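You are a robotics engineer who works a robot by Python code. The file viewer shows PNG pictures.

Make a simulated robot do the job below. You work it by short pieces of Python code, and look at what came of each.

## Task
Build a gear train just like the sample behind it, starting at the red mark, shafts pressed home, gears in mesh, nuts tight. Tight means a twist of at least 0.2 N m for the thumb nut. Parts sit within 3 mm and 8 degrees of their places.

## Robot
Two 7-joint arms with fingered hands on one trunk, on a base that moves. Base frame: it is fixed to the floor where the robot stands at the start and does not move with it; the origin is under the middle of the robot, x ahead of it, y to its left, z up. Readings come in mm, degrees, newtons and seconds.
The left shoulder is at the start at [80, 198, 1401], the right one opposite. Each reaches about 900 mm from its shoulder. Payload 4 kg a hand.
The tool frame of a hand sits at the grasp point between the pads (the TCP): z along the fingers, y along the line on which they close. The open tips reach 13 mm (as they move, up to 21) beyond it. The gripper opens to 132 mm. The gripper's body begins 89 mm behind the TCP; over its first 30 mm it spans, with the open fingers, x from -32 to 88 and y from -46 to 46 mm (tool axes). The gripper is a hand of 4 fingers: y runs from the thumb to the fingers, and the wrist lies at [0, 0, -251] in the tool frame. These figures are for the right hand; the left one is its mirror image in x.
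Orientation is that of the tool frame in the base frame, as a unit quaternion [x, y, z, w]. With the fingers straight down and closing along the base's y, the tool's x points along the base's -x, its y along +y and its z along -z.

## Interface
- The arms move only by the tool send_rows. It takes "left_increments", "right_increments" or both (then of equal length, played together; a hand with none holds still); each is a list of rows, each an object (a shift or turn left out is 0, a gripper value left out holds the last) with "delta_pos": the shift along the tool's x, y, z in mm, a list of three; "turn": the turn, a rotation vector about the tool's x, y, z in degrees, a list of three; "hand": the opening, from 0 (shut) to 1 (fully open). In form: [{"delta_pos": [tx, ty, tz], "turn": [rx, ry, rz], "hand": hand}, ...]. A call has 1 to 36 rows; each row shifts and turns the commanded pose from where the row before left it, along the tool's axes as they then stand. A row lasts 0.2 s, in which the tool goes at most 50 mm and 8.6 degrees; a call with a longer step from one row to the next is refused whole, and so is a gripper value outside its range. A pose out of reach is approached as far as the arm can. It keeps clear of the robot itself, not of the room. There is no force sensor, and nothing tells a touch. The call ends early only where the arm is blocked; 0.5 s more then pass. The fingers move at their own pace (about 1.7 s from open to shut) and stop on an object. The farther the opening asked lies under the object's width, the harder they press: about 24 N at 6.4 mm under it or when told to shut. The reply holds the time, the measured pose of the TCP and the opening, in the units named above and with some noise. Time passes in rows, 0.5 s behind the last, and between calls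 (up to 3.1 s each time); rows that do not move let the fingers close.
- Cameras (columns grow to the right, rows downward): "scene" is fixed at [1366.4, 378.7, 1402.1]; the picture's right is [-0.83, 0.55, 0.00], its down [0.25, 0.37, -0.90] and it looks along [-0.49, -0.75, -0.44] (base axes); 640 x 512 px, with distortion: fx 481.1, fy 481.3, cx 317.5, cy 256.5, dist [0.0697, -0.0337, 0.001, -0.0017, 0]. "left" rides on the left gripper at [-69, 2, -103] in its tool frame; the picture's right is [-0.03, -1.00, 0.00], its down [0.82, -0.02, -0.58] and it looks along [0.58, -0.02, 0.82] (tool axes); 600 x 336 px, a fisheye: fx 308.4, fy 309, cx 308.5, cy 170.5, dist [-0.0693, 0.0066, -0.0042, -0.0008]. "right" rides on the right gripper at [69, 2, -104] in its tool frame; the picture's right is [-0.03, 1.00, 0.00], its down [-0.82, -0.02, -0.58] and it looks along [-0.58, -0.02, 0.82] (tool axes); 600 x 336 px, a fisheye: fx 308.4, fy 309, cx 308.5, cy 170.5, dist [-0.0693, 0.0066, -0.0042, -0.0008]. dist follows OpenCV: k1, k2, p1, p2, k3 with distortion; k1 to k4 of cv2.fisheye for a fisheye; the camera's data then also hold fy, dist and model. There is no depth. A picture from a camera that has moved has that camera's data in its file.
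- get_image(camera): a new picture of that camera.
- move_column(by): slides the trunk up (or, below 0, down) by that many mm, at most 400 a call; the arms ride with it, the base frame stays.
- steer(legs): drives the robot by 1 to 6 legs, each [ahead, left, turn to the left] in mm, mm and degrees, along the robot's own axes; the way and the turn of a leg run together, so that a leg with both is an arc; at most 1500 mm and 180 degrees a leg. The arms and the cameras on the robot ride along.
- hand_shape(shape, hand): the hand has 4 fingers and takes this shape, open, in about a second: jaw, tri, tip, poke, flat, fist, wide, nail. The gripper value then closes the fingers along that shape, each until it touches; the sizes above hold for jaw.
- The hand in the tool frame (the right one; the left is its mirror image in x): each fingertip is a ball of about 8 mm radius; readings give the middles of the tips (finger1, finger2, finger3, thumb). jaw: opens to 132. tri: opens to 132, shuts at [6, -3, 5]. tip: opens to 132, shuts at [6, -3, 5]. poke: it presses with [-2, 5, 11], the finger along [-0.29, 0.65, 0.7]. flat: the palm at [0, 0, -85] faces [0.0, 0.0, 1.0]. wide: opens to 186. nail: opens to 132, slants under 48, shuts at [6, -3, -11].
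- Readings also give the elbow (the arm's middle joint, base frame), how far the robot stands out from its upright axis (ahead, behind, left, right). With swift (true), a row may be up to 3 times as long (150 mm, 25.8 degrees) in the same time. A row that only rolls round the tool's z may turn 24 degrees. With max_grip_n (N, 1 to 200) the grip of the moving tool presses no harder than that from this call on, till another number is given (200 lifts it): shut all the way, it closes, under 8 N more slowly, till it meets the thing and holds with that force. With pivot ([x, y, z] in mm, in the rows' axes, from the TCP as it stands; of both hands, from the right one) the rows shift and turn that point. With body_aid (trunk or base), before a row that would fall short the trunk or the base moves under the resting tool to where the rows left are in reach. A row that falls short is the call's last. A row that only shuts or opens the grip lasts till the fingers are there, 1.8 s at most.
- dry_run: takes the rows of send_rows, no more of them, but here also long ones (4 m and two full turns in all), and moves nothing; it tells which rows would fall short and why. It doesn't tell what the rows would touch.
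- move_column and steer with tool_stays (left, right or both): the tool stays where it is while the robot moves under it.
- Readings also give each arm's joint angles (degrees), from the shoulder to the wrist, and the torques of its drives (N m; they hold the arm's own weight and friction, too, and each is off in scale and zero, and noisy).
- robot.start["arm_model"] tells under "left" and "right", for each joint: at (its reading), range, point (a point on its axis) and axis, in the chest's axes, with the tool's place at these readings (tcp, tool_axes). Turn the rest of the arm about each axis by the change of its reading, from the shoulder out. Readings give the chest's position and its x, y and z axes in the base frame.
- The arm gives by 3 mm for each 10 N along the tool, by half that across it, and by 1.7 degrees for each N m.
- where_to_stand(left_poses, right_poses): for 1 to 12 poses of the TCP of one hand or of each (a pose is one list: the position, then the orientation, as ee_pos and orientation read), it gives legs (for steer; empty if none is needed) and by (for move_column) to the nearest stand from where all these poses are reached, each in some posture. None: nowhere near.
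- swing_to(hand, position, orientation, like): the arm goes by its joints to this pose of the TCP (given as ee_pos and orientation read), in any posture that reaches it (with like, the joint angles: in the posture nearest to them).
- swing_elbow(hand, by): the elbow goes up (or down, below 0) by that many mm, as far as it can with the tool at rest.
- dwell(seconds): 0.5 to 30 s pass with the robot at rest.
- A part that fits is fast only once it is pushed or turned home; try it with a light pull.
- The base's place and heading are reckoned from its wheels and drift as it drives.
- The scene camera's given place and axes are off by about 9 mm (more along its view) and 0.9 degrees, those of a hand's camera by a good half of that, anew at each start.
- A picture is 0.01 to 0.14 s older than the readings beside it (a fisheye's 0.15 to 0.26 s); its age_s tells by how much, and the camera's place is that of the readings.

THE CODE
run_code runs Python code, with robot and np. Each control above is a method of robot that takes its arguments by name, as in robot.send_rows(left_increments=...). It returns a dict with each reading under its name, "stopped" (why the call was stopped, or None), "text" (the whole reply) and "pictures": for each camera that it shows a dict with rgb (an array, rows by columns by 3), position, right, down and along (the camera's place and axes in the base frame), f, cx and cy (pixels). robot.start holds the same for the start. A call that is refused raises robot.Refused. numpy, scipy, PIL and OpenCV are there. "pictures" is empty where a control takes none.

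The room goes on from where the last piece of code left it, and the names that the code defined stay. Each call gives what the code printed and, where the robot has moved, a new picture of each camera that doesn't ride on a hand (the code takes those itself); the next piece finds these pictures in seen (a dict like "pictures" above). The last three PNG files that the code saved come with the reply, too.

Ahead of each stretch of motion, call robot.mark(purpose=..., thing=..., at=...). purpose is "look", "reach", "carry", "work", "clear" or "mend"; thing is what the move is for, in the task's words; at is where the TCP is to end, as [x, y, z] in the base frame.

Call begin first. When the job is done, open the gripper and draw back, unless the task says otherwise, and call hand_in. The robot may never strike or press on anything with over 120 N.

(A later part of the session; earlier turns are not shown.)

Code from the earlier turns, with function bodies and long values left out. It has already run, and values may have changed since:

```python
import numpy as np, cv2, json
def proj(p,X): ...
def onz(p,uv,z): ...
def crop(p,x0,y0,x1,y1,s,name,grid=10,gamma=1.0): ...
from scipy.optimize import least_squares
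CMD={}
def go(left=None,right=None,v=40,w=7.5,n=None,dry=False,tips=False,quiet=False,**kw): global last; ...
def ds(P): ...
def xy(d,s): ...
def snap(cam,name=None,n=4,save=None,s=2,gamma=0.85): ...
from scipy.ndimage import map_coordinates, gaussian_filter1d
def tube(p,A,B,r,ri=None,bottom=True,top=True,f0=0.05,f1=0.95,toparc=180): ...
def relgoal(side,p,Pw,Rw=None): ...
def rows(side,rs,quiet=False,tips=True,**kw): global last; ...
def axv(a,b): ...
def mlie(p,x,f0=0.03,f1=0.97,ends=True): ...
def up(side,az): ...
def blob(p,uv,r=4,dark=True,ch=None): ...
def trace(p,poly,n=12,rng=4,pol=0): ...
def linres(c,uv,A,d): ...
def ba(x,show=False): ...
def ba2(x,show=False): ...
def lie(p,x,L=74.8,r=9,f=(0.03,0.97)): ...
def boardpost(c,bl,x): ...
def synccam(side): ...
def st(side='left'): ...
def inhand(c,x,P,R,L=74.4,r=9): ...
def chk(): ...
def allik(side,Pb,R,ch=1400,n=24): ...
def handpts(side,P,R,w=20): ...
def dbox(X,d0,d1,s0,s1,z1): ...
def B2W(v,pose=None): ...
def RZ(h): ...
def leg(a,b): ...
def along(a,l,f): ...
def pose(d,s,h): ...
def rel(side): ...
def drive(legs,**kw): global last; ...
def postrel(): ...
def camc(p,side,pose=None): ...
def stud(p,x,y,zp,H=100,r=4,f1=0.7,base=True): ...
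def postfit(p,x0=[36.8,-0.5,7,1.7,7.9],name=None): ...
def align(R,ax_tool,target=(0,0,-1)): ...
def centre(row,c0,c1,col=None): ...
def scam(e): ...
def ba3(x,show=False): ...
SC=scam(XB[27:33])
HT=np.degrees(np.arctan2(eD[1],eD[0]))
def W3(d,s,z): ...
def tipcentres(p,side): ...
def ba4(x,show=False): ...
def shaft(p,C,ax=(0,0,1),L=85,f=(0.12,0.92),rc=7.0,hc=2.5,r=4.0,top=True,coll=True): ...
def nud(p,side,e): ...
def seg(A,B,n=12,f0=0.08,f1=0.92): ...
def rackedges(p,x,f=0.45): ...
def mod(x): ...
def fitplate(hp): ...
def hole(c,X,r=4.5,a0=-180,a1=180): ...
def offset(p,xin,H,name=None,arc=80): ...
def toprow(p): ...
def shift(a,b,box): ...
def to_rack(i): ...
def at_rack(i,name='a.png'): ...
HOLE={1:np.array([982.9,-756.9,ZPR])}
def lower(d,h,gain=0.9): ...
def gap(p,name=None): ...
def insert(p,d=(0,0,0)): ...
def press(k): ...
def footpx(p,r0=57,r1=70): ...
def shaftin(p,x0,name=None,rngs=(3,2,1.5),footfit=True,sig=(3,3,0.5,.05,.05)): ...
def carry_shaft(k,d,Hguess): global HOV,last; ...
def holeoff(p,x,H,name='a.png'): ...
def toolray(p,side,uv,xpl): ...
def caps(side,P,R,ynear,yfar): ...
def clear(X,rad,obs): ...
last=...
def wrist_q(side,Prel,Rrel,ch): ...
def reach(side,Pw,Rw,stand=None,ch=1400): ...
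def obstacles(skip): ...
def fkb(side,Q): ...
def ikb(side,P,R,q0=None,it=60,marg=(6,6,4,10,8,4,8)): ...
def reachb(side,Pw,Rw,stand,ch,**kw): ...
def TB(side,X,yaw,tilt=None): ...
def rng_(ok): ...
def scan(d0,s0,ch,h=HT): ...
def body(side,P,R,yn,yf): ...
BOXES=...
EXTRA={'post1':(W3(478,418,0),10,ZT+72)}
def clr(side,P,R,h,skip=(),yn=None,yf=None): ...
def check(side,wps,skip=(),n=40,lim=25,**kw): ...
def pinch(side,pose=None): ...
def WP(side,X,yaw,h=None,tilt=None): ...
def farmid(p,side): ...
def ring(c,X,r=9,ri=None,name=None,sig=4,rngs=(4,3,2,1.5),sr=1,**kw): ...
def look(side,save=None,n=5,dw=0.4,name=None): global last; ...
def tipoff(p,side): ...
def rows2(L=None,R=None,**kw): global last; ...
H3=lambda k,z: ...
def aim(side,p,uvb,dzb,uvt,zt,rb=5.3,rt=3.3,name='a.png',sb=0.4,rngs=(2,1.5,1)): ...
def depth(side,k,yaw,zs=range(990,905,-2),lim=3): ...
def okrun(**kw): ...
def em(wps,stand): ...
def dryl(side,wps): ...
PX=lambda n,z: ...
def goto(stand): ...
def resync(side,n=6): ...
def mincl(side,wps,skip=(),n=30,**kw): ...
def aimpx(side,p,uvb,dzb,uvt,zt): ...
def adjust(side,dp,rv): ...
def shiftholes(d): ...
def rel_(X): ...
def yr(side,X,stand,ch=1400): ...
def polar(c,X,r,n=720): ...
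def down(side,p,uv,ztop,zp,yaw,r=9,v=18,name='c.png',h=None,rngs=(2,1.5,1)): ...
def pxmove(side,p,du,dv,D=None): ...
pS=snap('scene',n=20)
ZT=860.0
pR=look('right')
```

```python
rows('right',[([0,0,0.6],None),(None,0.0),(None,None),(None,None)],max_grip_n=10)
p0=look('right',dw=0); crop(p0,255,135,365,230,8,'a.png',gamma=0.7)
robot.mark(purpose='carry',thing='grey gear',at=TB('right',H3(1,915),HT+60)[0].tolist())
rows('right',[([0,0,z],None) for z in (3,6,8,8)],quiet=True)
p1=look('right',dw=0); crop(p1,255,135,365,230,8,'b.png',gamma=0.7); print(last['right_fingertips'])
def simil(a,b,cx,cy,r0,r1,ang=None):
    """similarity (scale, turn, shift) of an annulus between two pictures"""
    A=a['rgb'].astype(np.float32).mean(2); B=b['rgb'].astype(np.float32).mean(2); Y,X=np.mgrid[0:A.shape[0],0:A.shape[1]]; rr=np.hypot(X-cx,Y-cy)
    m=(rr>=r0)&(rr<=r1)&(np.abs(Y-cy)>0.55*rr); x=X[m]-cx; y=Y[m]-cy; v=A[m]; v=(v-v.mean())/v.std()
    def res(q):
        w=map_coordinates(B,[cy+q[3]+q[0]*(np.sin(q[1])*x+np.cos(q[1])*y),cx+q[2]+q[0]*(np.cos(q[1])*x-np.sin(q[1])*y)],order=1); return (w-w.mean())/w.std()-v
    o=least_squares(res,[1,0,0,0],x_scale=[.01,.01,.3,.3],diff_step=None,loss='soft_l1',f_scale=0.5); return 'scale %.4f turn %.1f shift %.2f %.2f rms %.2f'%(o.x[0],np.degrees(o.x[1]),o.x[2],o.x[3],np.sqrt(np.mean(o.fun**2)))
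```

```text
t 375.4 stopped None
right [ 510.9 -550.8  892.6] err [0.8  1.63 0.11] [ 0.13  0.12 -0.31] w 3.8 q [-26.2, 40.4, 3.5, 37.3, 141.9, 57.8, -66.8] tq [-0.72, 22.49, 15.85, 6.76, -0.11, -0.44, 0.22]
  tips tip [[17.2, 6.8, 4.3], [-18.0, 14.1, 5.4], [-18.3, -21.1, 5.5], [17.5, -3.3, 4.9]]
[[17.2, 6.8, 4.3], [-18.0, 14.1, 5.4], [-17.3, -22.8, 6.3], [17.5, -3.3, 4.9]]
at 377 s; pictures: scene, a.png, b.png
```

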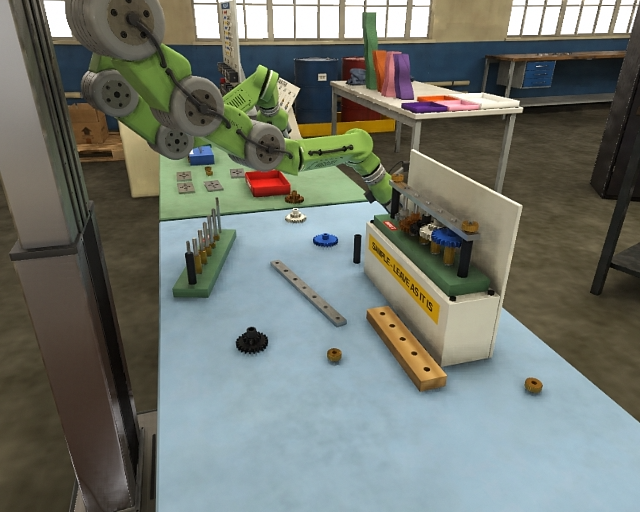

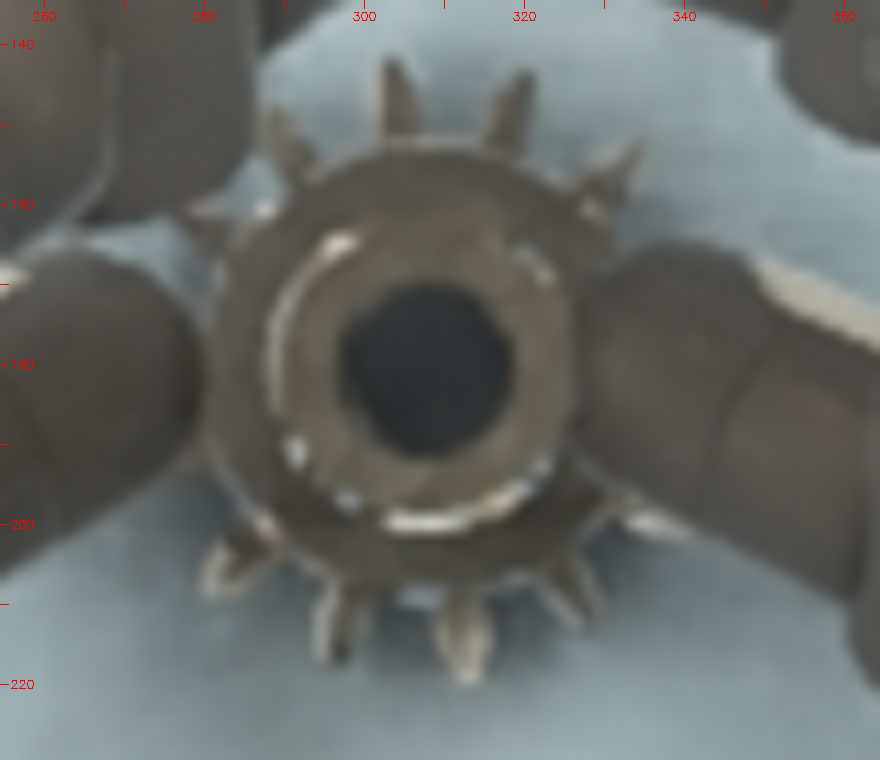

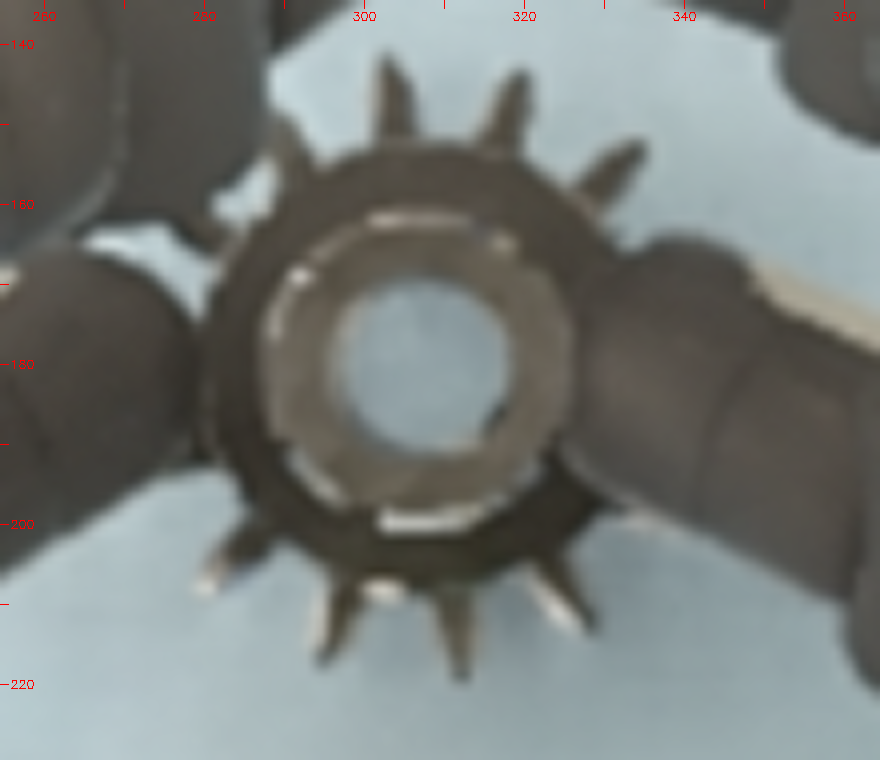

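```python
p2=look('right',dw=1.2); print(simil(p0,p1,307,180,12,40),'|',simil(p1,p2,307,180,12,40),last['right_fingertips']); crop(p2,215,95,405,260,5,'b.png',gamma=0.7)
```

```text
scale 1.0071 turn 0.3 shift -0.63 -0.45 rms 0.76 | scale 0.9995 turn 0.0 shift -0.04 0.01 rms 0.10 [[17.2, 6.8, 4.3], [-18.0, 14.1, 5.4], [-17.3, -22.8, 6.3], [17.5, -3.3, 4.9]]
at 378 s; pictures: scene, b.png
```

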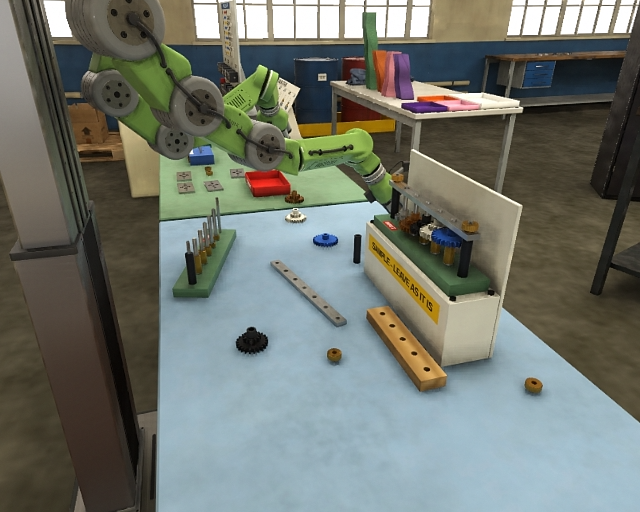

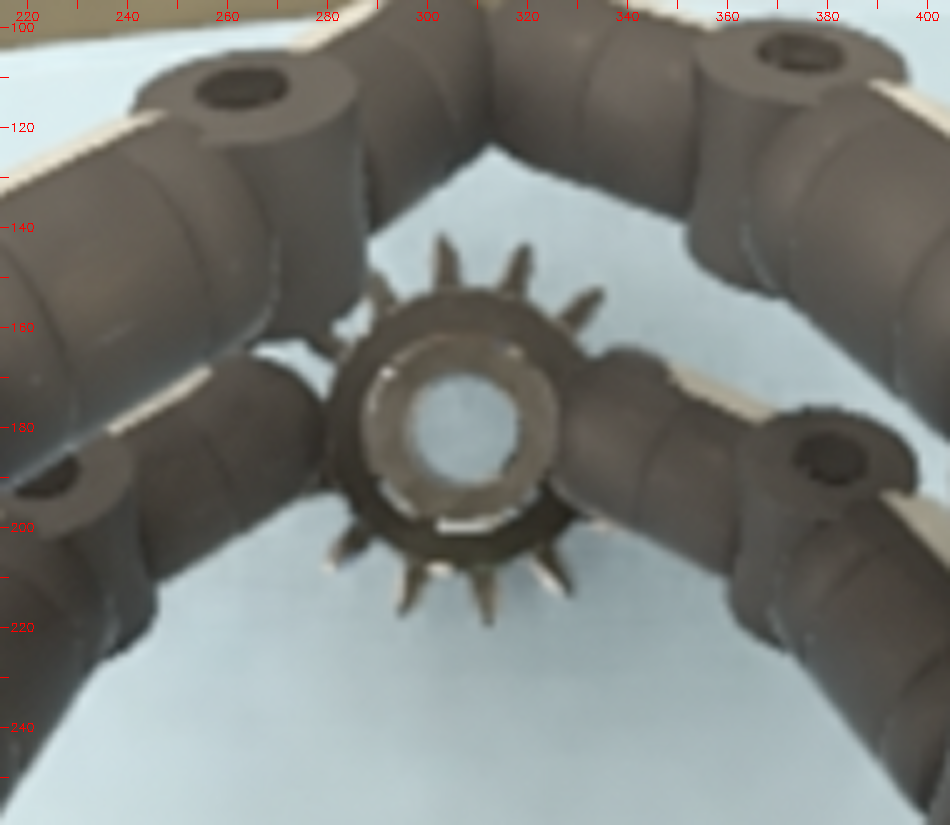

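```python
for y in (64,60,56,50):
    wR=[WP('right',W3(590,295,945),0),WP('right',W3(420,265,1000),18),WP('right',W3(250,240,1018),42),WP('right',H3(1,1012),y)]
    ok=okrun(right=wR+[WP('right',H3(1,918),y)],v=30,w=6); print(y,ok or okrun.why[:160])
    if ok: break
check('right',wR,yn=6,yf=22); check('right',wR+[WP('right',H3(1,918),y)],skip=(1,),yn=6,yf=22,n=80); YR=y
if ok:
    go(right=wR,v=30,w=6); print(rel_(last['right_elbow'])); pR=look('right','R.png'); crop(pR,265,140,355,225,10,'a.png',gamma=0.7); print(simil(p2,pR,307,180,12,26))
```

```text
64 True
right clear {}
right clear {2: (16.5, 79), 3: (23.4, 79), 'A': (6.1, 76)}
t 382.4 stopped None
right [ 979.7 -766.6 1028.3] err [2.03 0.79 1.41] [ 0.08  0.1  -0.04] w 3.3 q [-69.1, -44.2, 40.4, 123.7, 145.9, 99.5, -115.8] tq [-0.46, 3.25, 11.91, 7.72, 0.01, -0.95, 0.21]
[  46. -283. 1108.]
scale 0.9911 turn -0.0 shift -0.18 0.20 rms 0.69
at 383 s; pictures: scene, R.png, a.png
```

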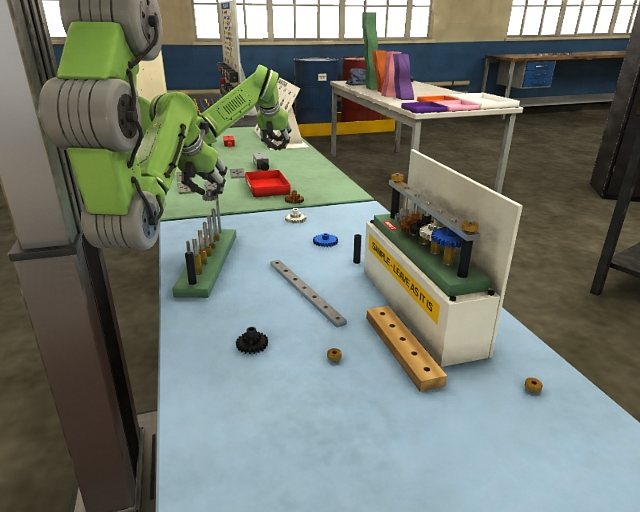

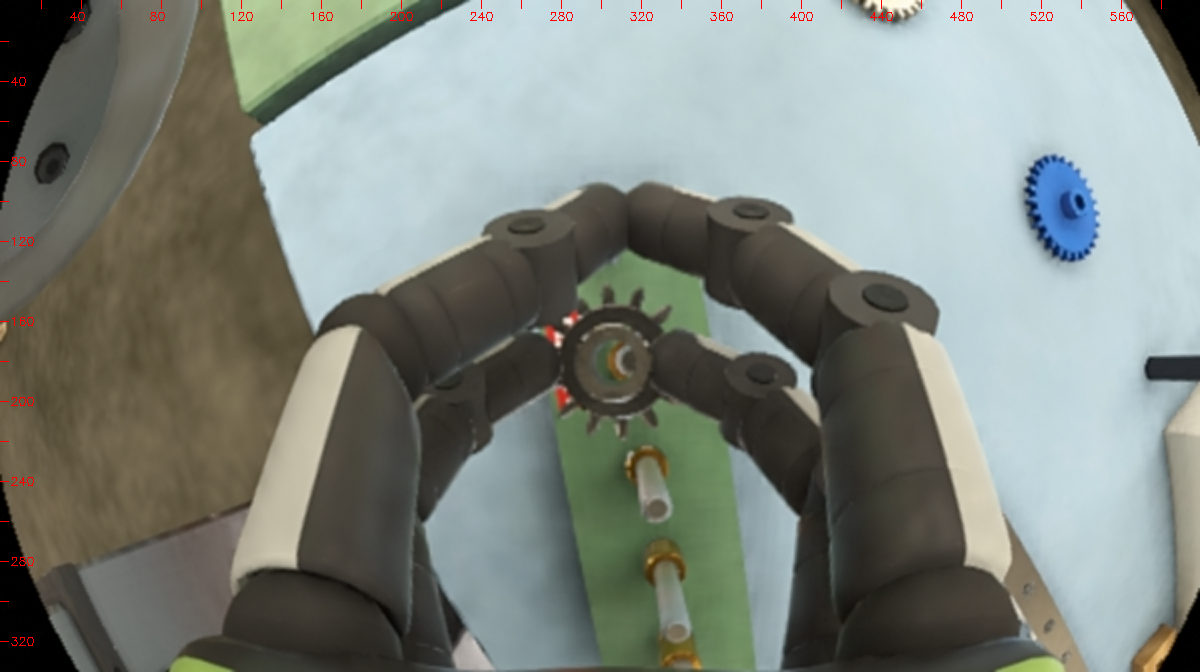

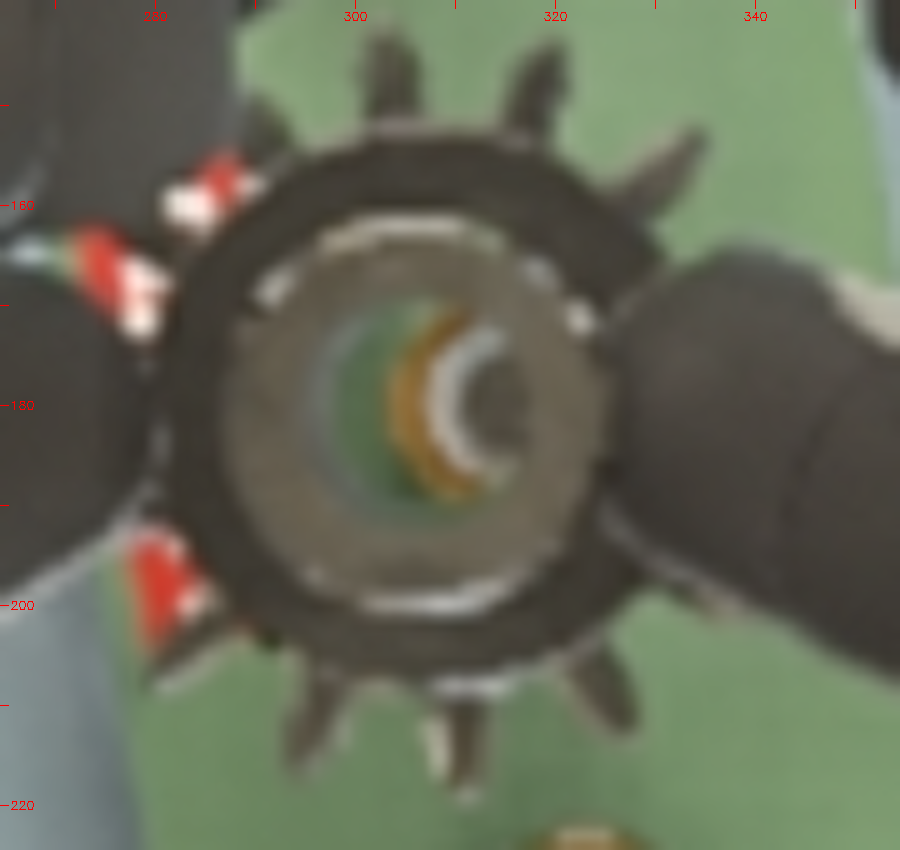

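```python
d=aimpx('right',pR,(307.4,180),18,(315.8,180.3),970)
rows('right',[([*(d*0.6),-6],None),([*(d*0.35),-8],None),([0,0,-5],None)],tips=False)
pR=look('right'); crop(pR,265,140,355,225,10,'a.png',gamma=0.7)
```

```text
shift [-3.35  3.22]
t 384.5 stopped None
right [ 975.3 -765.6 1010.2] err [ 0.81 -1.27  2.31] [-0.01 -0.06 -0.09] w 3.3 q [-68.1, -44.0, 37.4, 121.9, 149.1, 93.4, -113.8] tq [-0.99, 3.33, 11.29, 7.71, -0.11, -1.12, 0.27]
at 385 s; pictures: scene, a.png
```

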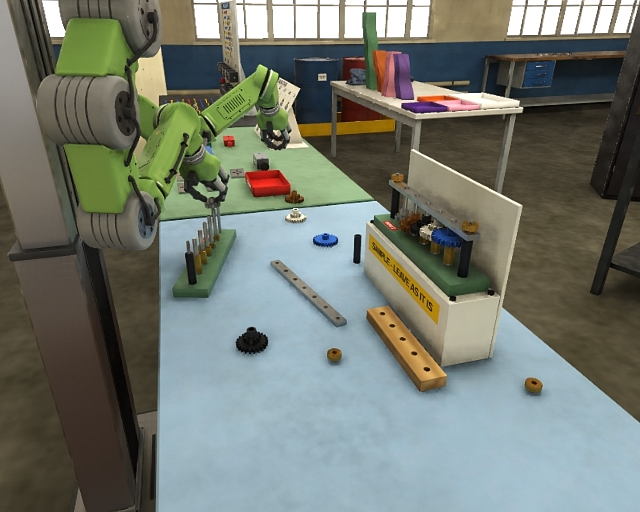

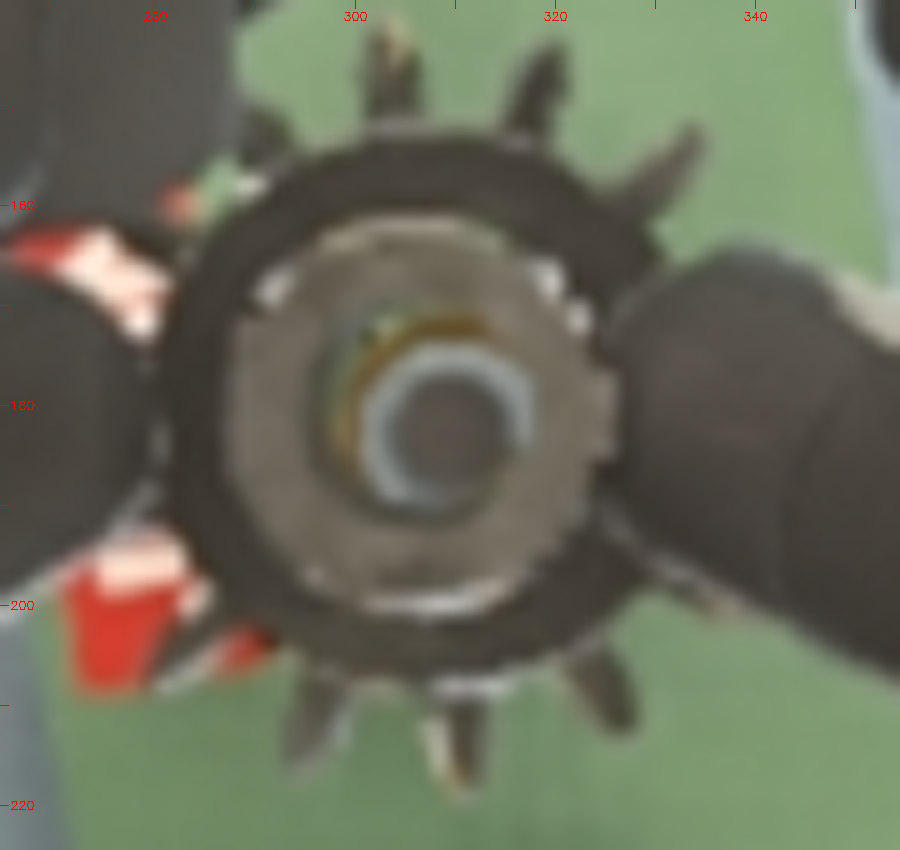

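```python
d=aimpx('right',pR,(307.2,180.2),18,(309.3,182.4),970)
rows('right',[([*(d*0.9),-2],None),([0,0,-3],None)],tips=False)
pR=look('right'); crop(pR,265,140,355,225,10,'a.png',gamma=0.7)
```

```text
shift [0.04 1.57]
t 385.8 stopped None
right [ 975.8 -763.  1002.9] err [ 1.28 -0.08  0.01] [-0.01 -0.06 -0.09] w 3.3 q [-67.8, -44.0, 36.6, 121.7, 149.8, 92.2, -113.5] tq [-0.89, 3.33, 11.46, 7.82, -0.1, -1.01, 0.27]
at 386 s; pictures: scene, a.png
```

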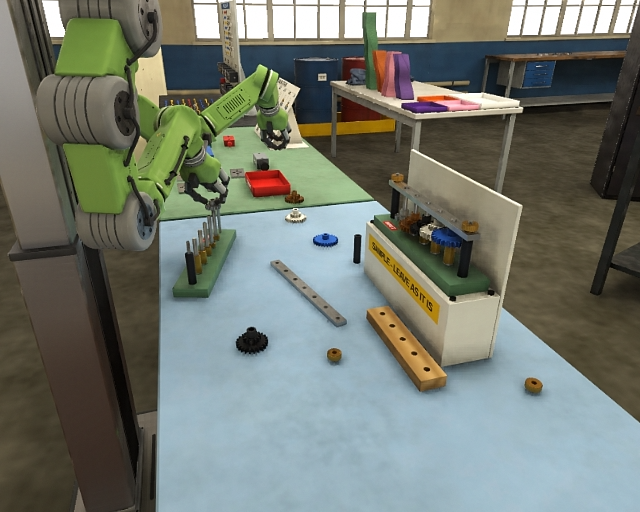

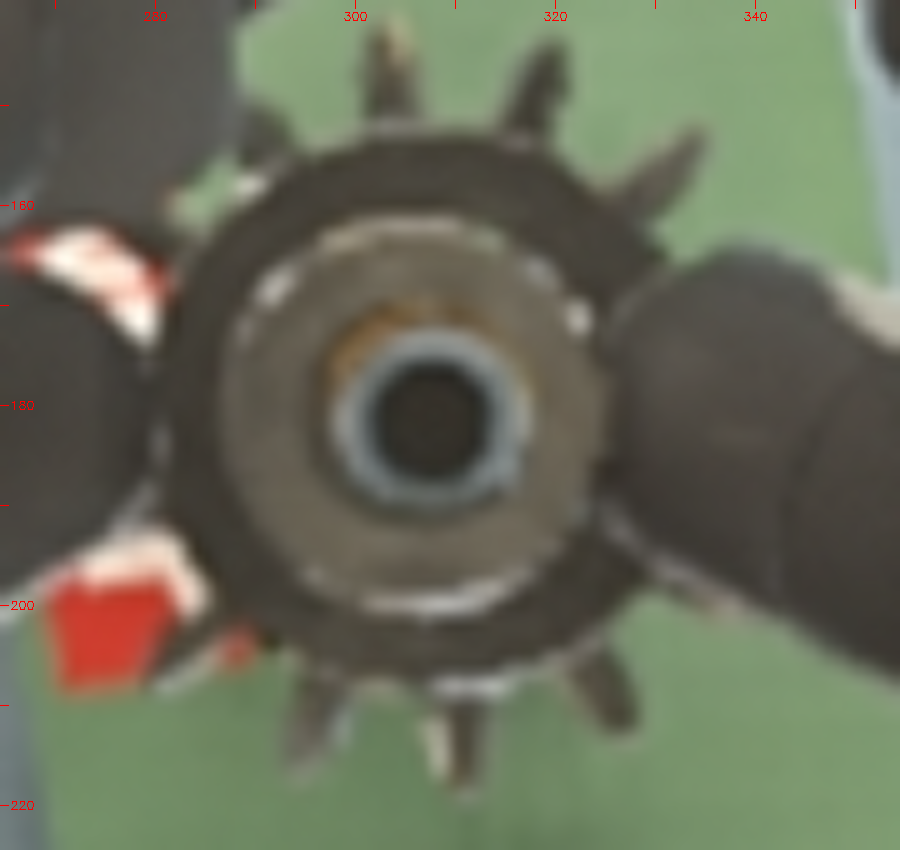

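```python
d=aimpx('right',pR,(307.2,180.3),18,(307.7,181.4),970)
rows('right',[([*(d*0.9),-3],None)]+[([0,0,-z],None) for z in (4,6,8,12,14,12,8,4)],tips=False)
pR=look('right','R.png',dw=0); print(pinch('right'),HOLE[1])
```

```text
shift [0.2 0.6]
t 388.5 stopped None
right [ 976.1 -763.1  932.9] err [ 1.4  -0.72  1.01] [ 0.09 -0.01 -0.12] w 3.7 q [-67.8, -41.6, 27.9, 115.6, 155.6, 76.3, -106.9] tq [-0.81, 1.91, 11.1, 8.66, 0.02, -0.98, 0.26]
[ 982.37 -754.28  917.  ] [ 985.33 -759.29  879.  ]
at 388 s; pictures: scene, R.png
```

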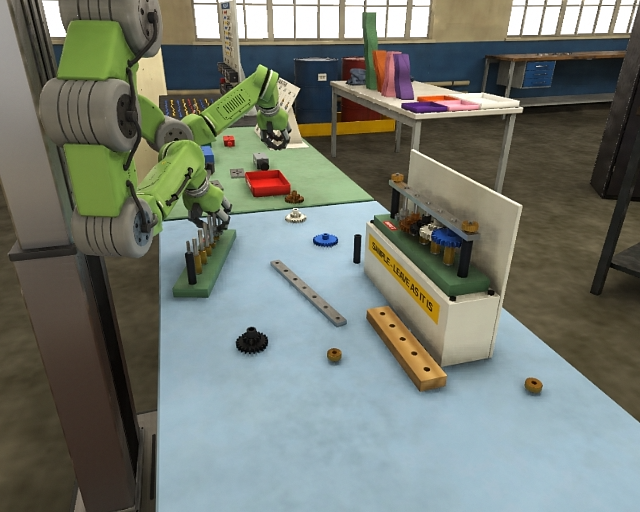

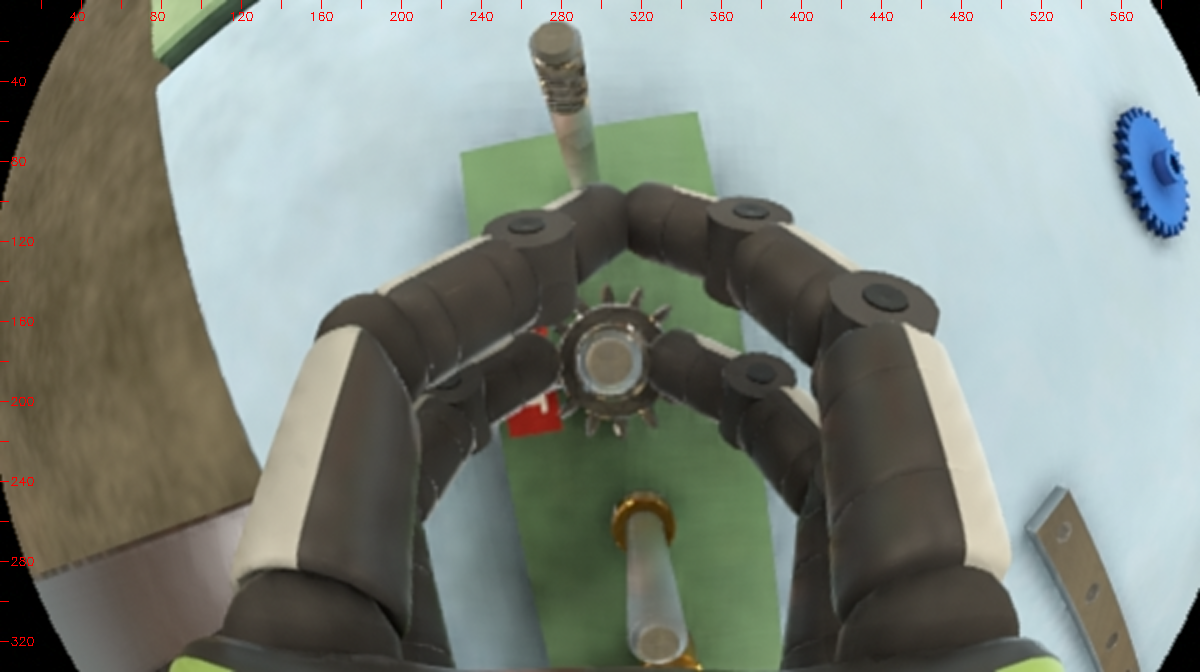

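```python
shiftholes(pinch('right')[:2]+[1.3,-0.6]-HOLE[1][:2])
robot.mark(purpose='clear',thing='grey gear',at=(CMD['right'][0]+[0,0,80]).tolist())
rows('right',[(None,0.27),([0,0,12],None),([0,0,25],None),([0,0,25],None),([0,0,20],None)],quiet=True)
pR=look('right','R.png',dw=0); pL=look('left',dw=0); crop(pL,300,150,420,270,7,'a.png',gamma=0.7)
c=camc(pL,'left')
for z in (850,860,870,880): print(z,ds(onz(c,(358,210),z+10)),ds(onz(SC,(294,197),z+10)))
print('white',ds(onz(SC,(295,217),ZT+10)),'blue',ds(onz(SC,(325,239),ZT+10)),ds(onz(camc(pR,'right'),(531,104),ZT+10)))
print('tray corner',ds(onz(c,(326,148),ZT+35)),ds(onz(c,(210,198),ZT+35)))
```

```text
850 [421.55 -65.78] [ 441.79 -110.14]
860 [420.21 -67.2 ] [434.99 -81.58]
870 [418.87 -68.62] [428.19 -53.02]
880 [417.53 -70.05] [421.39 -24.47]
white [393.56 101.62] blue [433.46 284.91] [413.56 279.99]
tray corner [ 412.01 -132.44] [ 297.83 -132.  ]
at 391 s; pictures: scene, R.png, a.png
```

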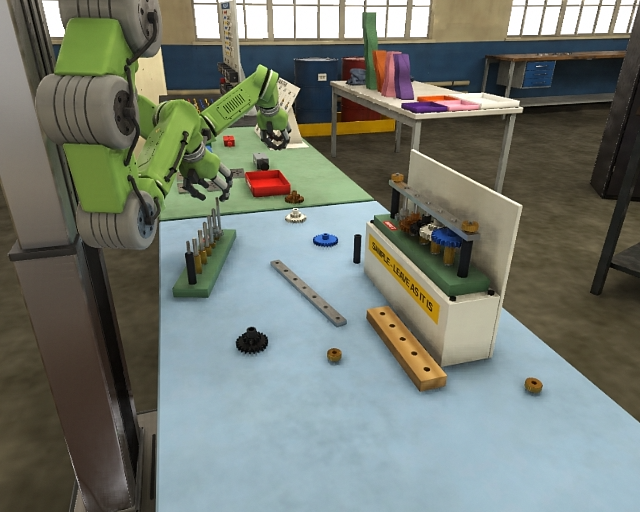

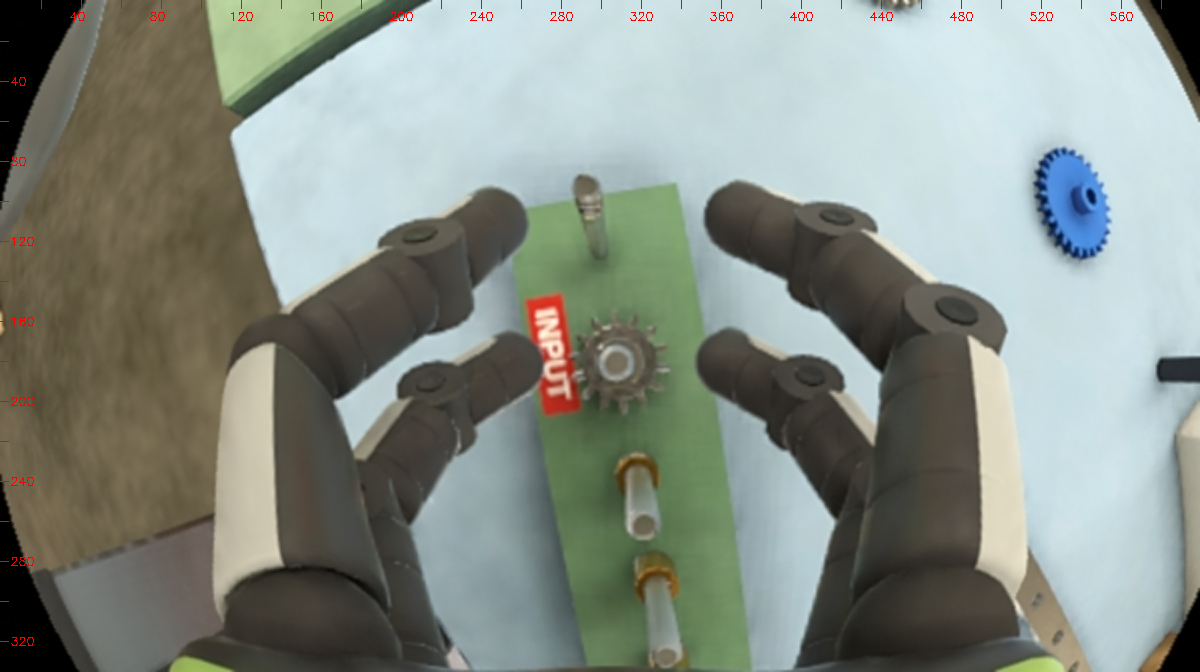

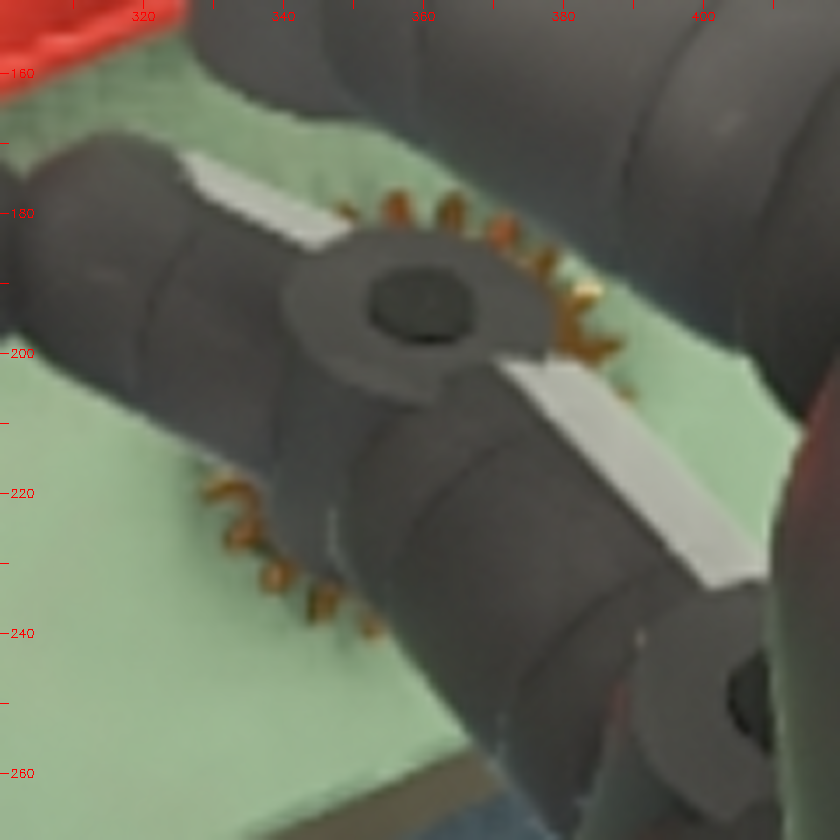

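```python
BR=W3(420,-68,ZT)
wL=[WP('left',W3(405,-85,985),60,0.2),WP('left',BR+[0,0,75],56,0.22)]
wR=[WP('right',W3(255,250,1012),42,0.24),WP('right',W3(370,350,1012),14,0.22),WP('right',W3(392,540,1010),-10),WP('right',W3(392,760,1000),-36)]
check('right',wR); ok=okrun(left=wL+[WP('left',BR+[0,0,25],56)],right=wR,v=34,w=6.5); print(ok or okrun.why)
if ok:
    robot.mark(purpose='mend',thing='brown gear',at=wL[-1][0].tolist())
    go(left=wL,right=wR,v=34,w=6.5); print(rel_(last['right_elbow'])); pL=look('left','L.png')
```

```text
right clear {}
True
t 396.0 stopped None
left [ 623.2 -978.6  950.7] err [0.31 1.37 0.63] [ 0.1  -0.47  0.19] w 29.6 q [15.4, -21.4, 46.3, 79.3, 129.1, 89.4, -75.7] tq [0.78, 7.9, 12.1, 6.59, -0.48, -0.71, -0.07]
right [ 880.1 -176.3 1013.3] err [-0.47  0.22 -1.59] [ 0.   -0.13  0.36] w 29.6 q [27.0, -23.9, 41.4, 101.4, 144.2, 98.7, -112.2] tq [-0.7, 9.11, 14.37, 7.57, -0.07, -0.9, 0.25]
[  97. -205. 1101.]
at 397 s; pictures: scene, L.png
```

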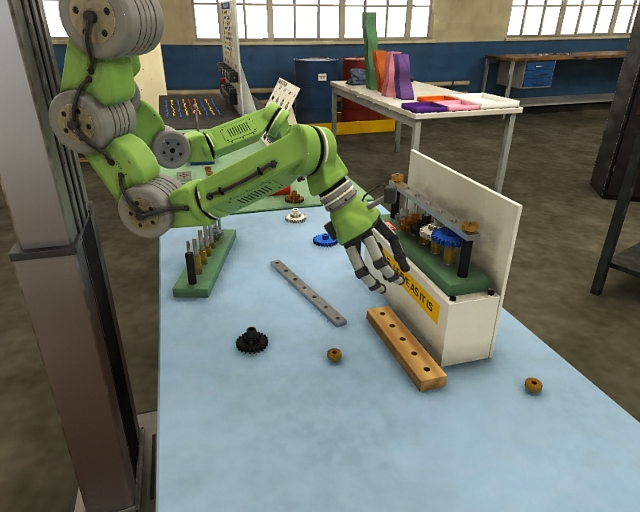

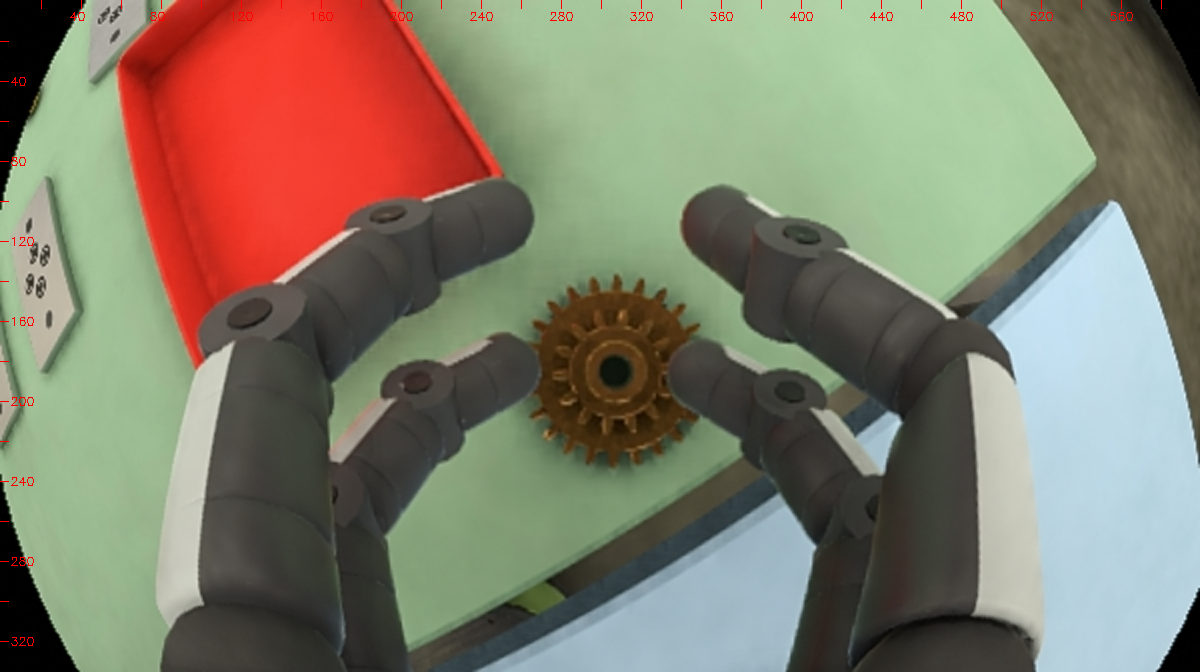

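```python
st('left')
pL,off=down('left',pL,(307.3,185.3),ZT+35,888.7,56,h=0.2)
```

```text
t 396.5 cam-tool [ 623.21 -979.36  951.47] rd-cmd [0.31 1.27 0.63] tq [0.49, 7.34, 12.4, 6.51] w 29.6 tipz [5.7, 5.9, 5.7, 5.0] ch 1402.0
fit [ 629.09 -970.99    9.  ] sd [0.1  0.11 0.07] rms 0.20
t 397.8 stopped None
left [ 619.4 -977.7  904.1] err [-1.41 -0.13  0.33] [ 0.15  0.01 -0.27] w 24.7 q [15.4, -18.8, 40.4, 75.6, 131.7, 80.6, -69.4] tq [0.36, 6.89, 12.13, 6.54, -0.41, -0.65, 0.02]
fit [ 630.59 -970.42    8.87] sd [0.08 0.08 0.07] rms 0.23
off [1.5  0.57] fwd -1.51 lat 0.53 tipoff [ 0.12  0.08 -0.09]
t 398.3 cam-tool [ 618.3  -978.44  903.62] rd-cmd [-1.31 -0.03  0.53] tq [0.36, 7.5, 12.19, 6.65] w 25.1 tipz [6.6, 5.1, 5.1, 5.8] ch 1402.0
at 398 s; pictures: scene, c.png
```

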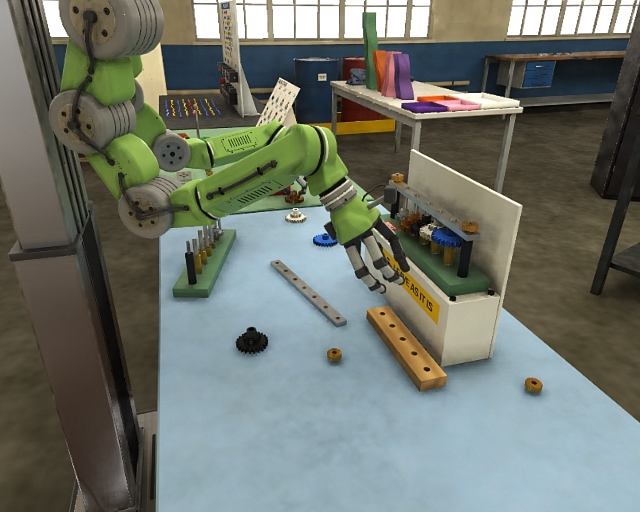

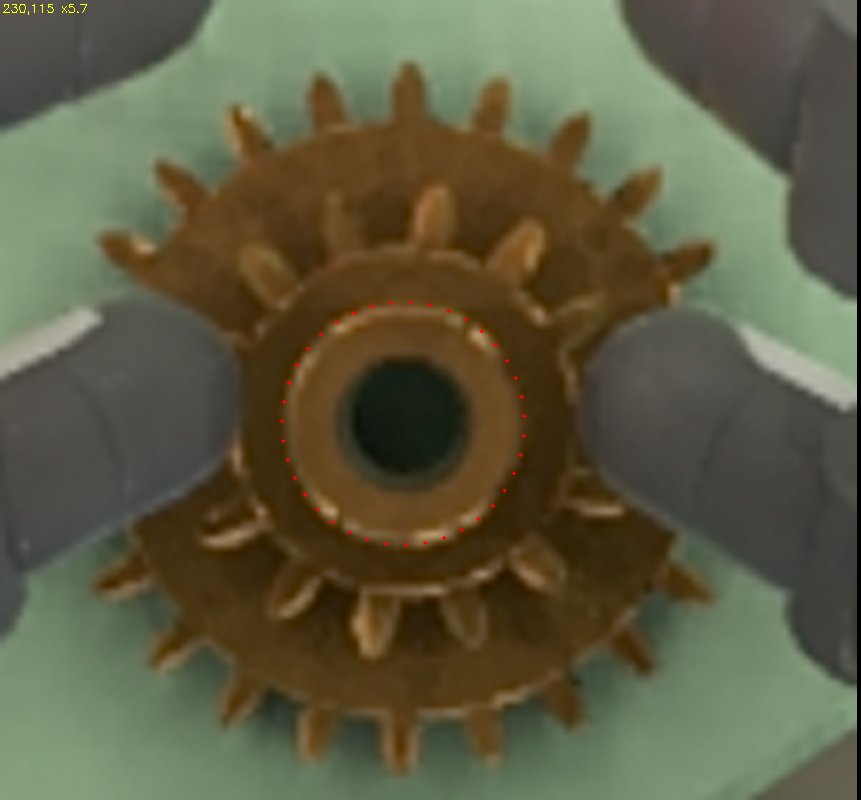

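```python
rows('left',[(np.r_[off*0.95,-0.3],None)],tips=False)
pL=look('left'); crop(pL,250,140,360,230,8,'a.png',gamma=0.7); print(farmid(pL,'left')[0]); st('left')
c=camc(pL,'left'); x=ring(c,np.r_[pinch('left')[:2],ZT+35],9,None,None,rngs=(2,1.5,1),sr=0.3); print(proj(c,np.r_[x[:2],ZT+35]))
```

```text
t 398.8 stopped None
left [ 622.6 -976.8  904.3] err [0.36 0.23 0.83] [ 0.25  0.05 -0.31] w 25.1 q [15.2, -19.2, 40.4, 75.9, 131.7, 80.5, -69.2] tq [-0.07, 7.35, 11.41, 6.56, -0.54, -0.57, 0.05]
[300.94 185.6 ]
t 399.3 cam-tool [ 621.77 -975.04  903.99] rd-cmd [0.26 0.23 0.73] tq [0.07, 7.13, 11.7, 6.38] w 25.1 tipz [6.6, 5.1, 5.1, 5.8] ch 1402.0
fit [ 630.33 -970.71    8.79] sd [0.09 0.08 0.06] rms 0.26
[301.24 184.3 ]
at 399 s; pictures: scene, a.png
```

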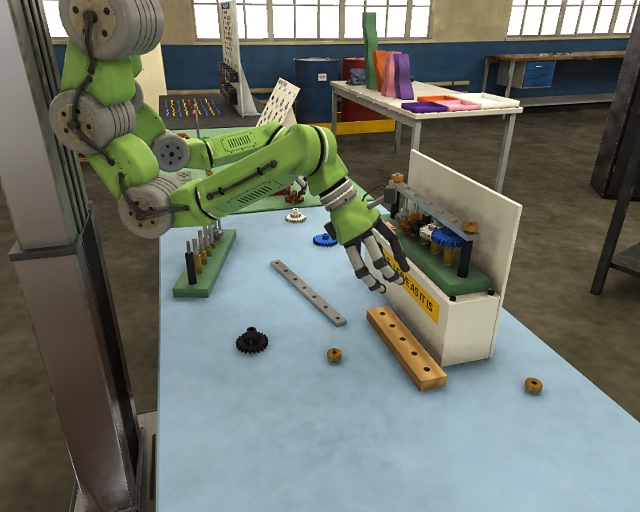

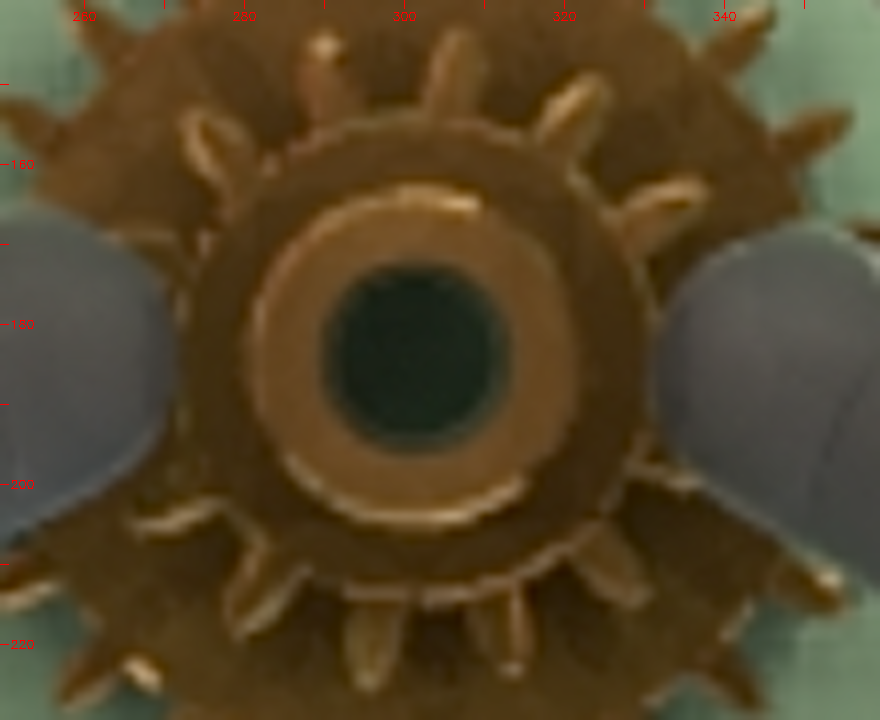

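```python
pa=pL
rows('left',[(None,0.0),(None,None),(None,None)],max_grip_n=10)
p0=look('left',dw=0); crop(p0,230,115,380,255,6,'a.png',gamma=0.7)
robot.mark(purpose='carry',thing='brown gear',at=TB('left',H3(2,925),HT+68)[0].tolist())
rows('left',[([0,0,z],None) for z in (3,6,8,8)],quiet=True)
p1=look('left',dw=0); p2=look('left',dw=1.0); crop(p2,230,115,380,255,6,'b.png',gamma=0.7); print(last['left_fingertips'])
print(simil(pa,p0,301,185,12,42),'|',simil(p0,p1,301,185,12,42),'|',simil(p1,p2,301,185,12,50))
```

```text
t 400.9 stopped None
left [ 621.3 -976.6  904.1] err [-0.94  0.43  0.63] [ 0.25  0.05 -0.31] w 5.1 q [15.2, -19.2, 40.5, 75.9, 131.6, 80.7, -69.3] tq [0.15, 6.69, 10.99, 5.58, -0.25, -0.37, -0.01]
  tips tri [[-18.3, 6.2, 4.1], [17.4, 15.5, 5.7], [18.1, -20.7, 5.8], [-17.7, -5.3, 3.8]]
[[-18.3, 6.2, 4.1], [17.4, 15.5, 5.7], [18.1, -20.7, 5.8], [-17.7, -5.3, 3.8]]
scale 1.0002 turn -0.1 shift 0.44 -0.45 rms 0.46 | scale 0.9990 turn 0.1 shift 0.25 0.14 rms 0.64 | scale 0.9991 turn -0.1 shift 0.03 0.02 rms 0.34
at 403 s; pictures: scene, a.png, b.png
```

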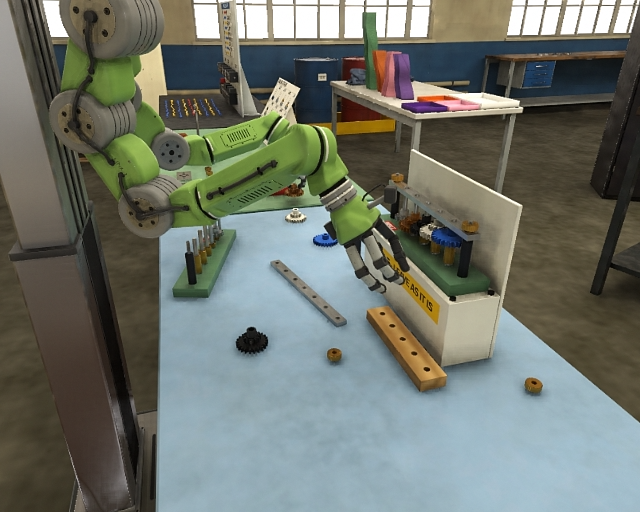

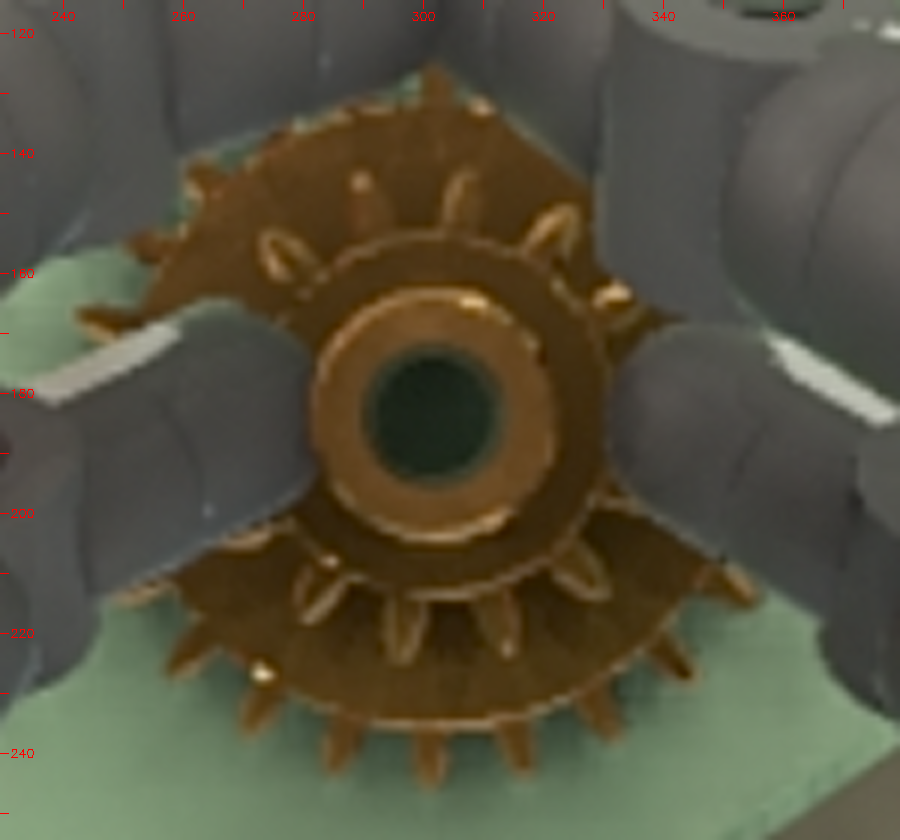

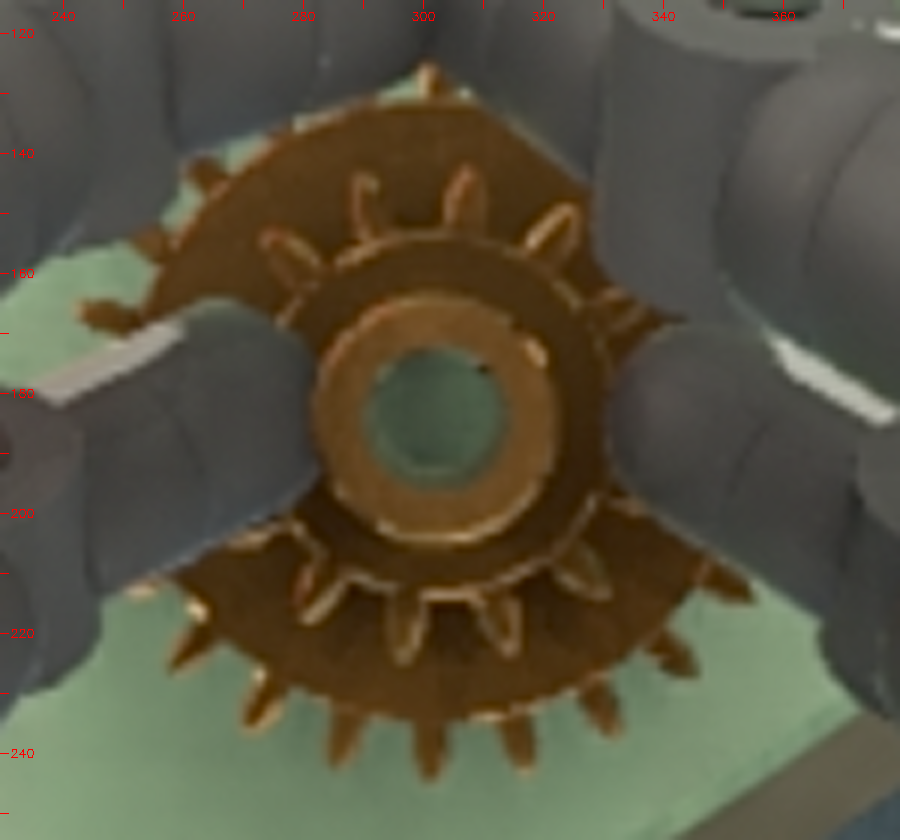

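```python
P2=pose(-245,520,HT)
tg=em([WP('left',H3(2,1026),68),WP('left',H3(2,922),68)],P2)
wL=[WP('left',W3(395,-25,960),58),tg[0]]
check('left',wL,yn=6,yf=21); ok=okrun(left=wL+[tg[1]],v=25); print(ok or okrun.why)
if ok:
    go(left=wL,v=25); p3=look('left',dw=0); print(simil(p2,p3,301,185,12,42),last['left_fingertips']); crop(p3,230,115,380,255,6,'b.png',gamma=0.7)
```

```text
left clear {}
True
t 405.8 stopped None
left [ 791.7 -842.6 1041.9] err [-0.12 -0.56  0.83] [-0.11 -0.12 -0.15] w 5.1 q [-23.1, -49.5, 69.7, 93.7, 84.5, 140.6, -69.2] tq [0.82, 4.03, 12.55, 6.37, -1.26, -0.93, -0.05]
scale 0.9986 turn 0.9 shift 0.17 0.03 rms 0.64 [[-18.3, 6.2, 4.1], [17.4, 15.5, 5.7], [18.1, -20.7, 5.8], [-17.7, -5.3, 3.8]]
at 406 s; pictures: scene, b.png
```

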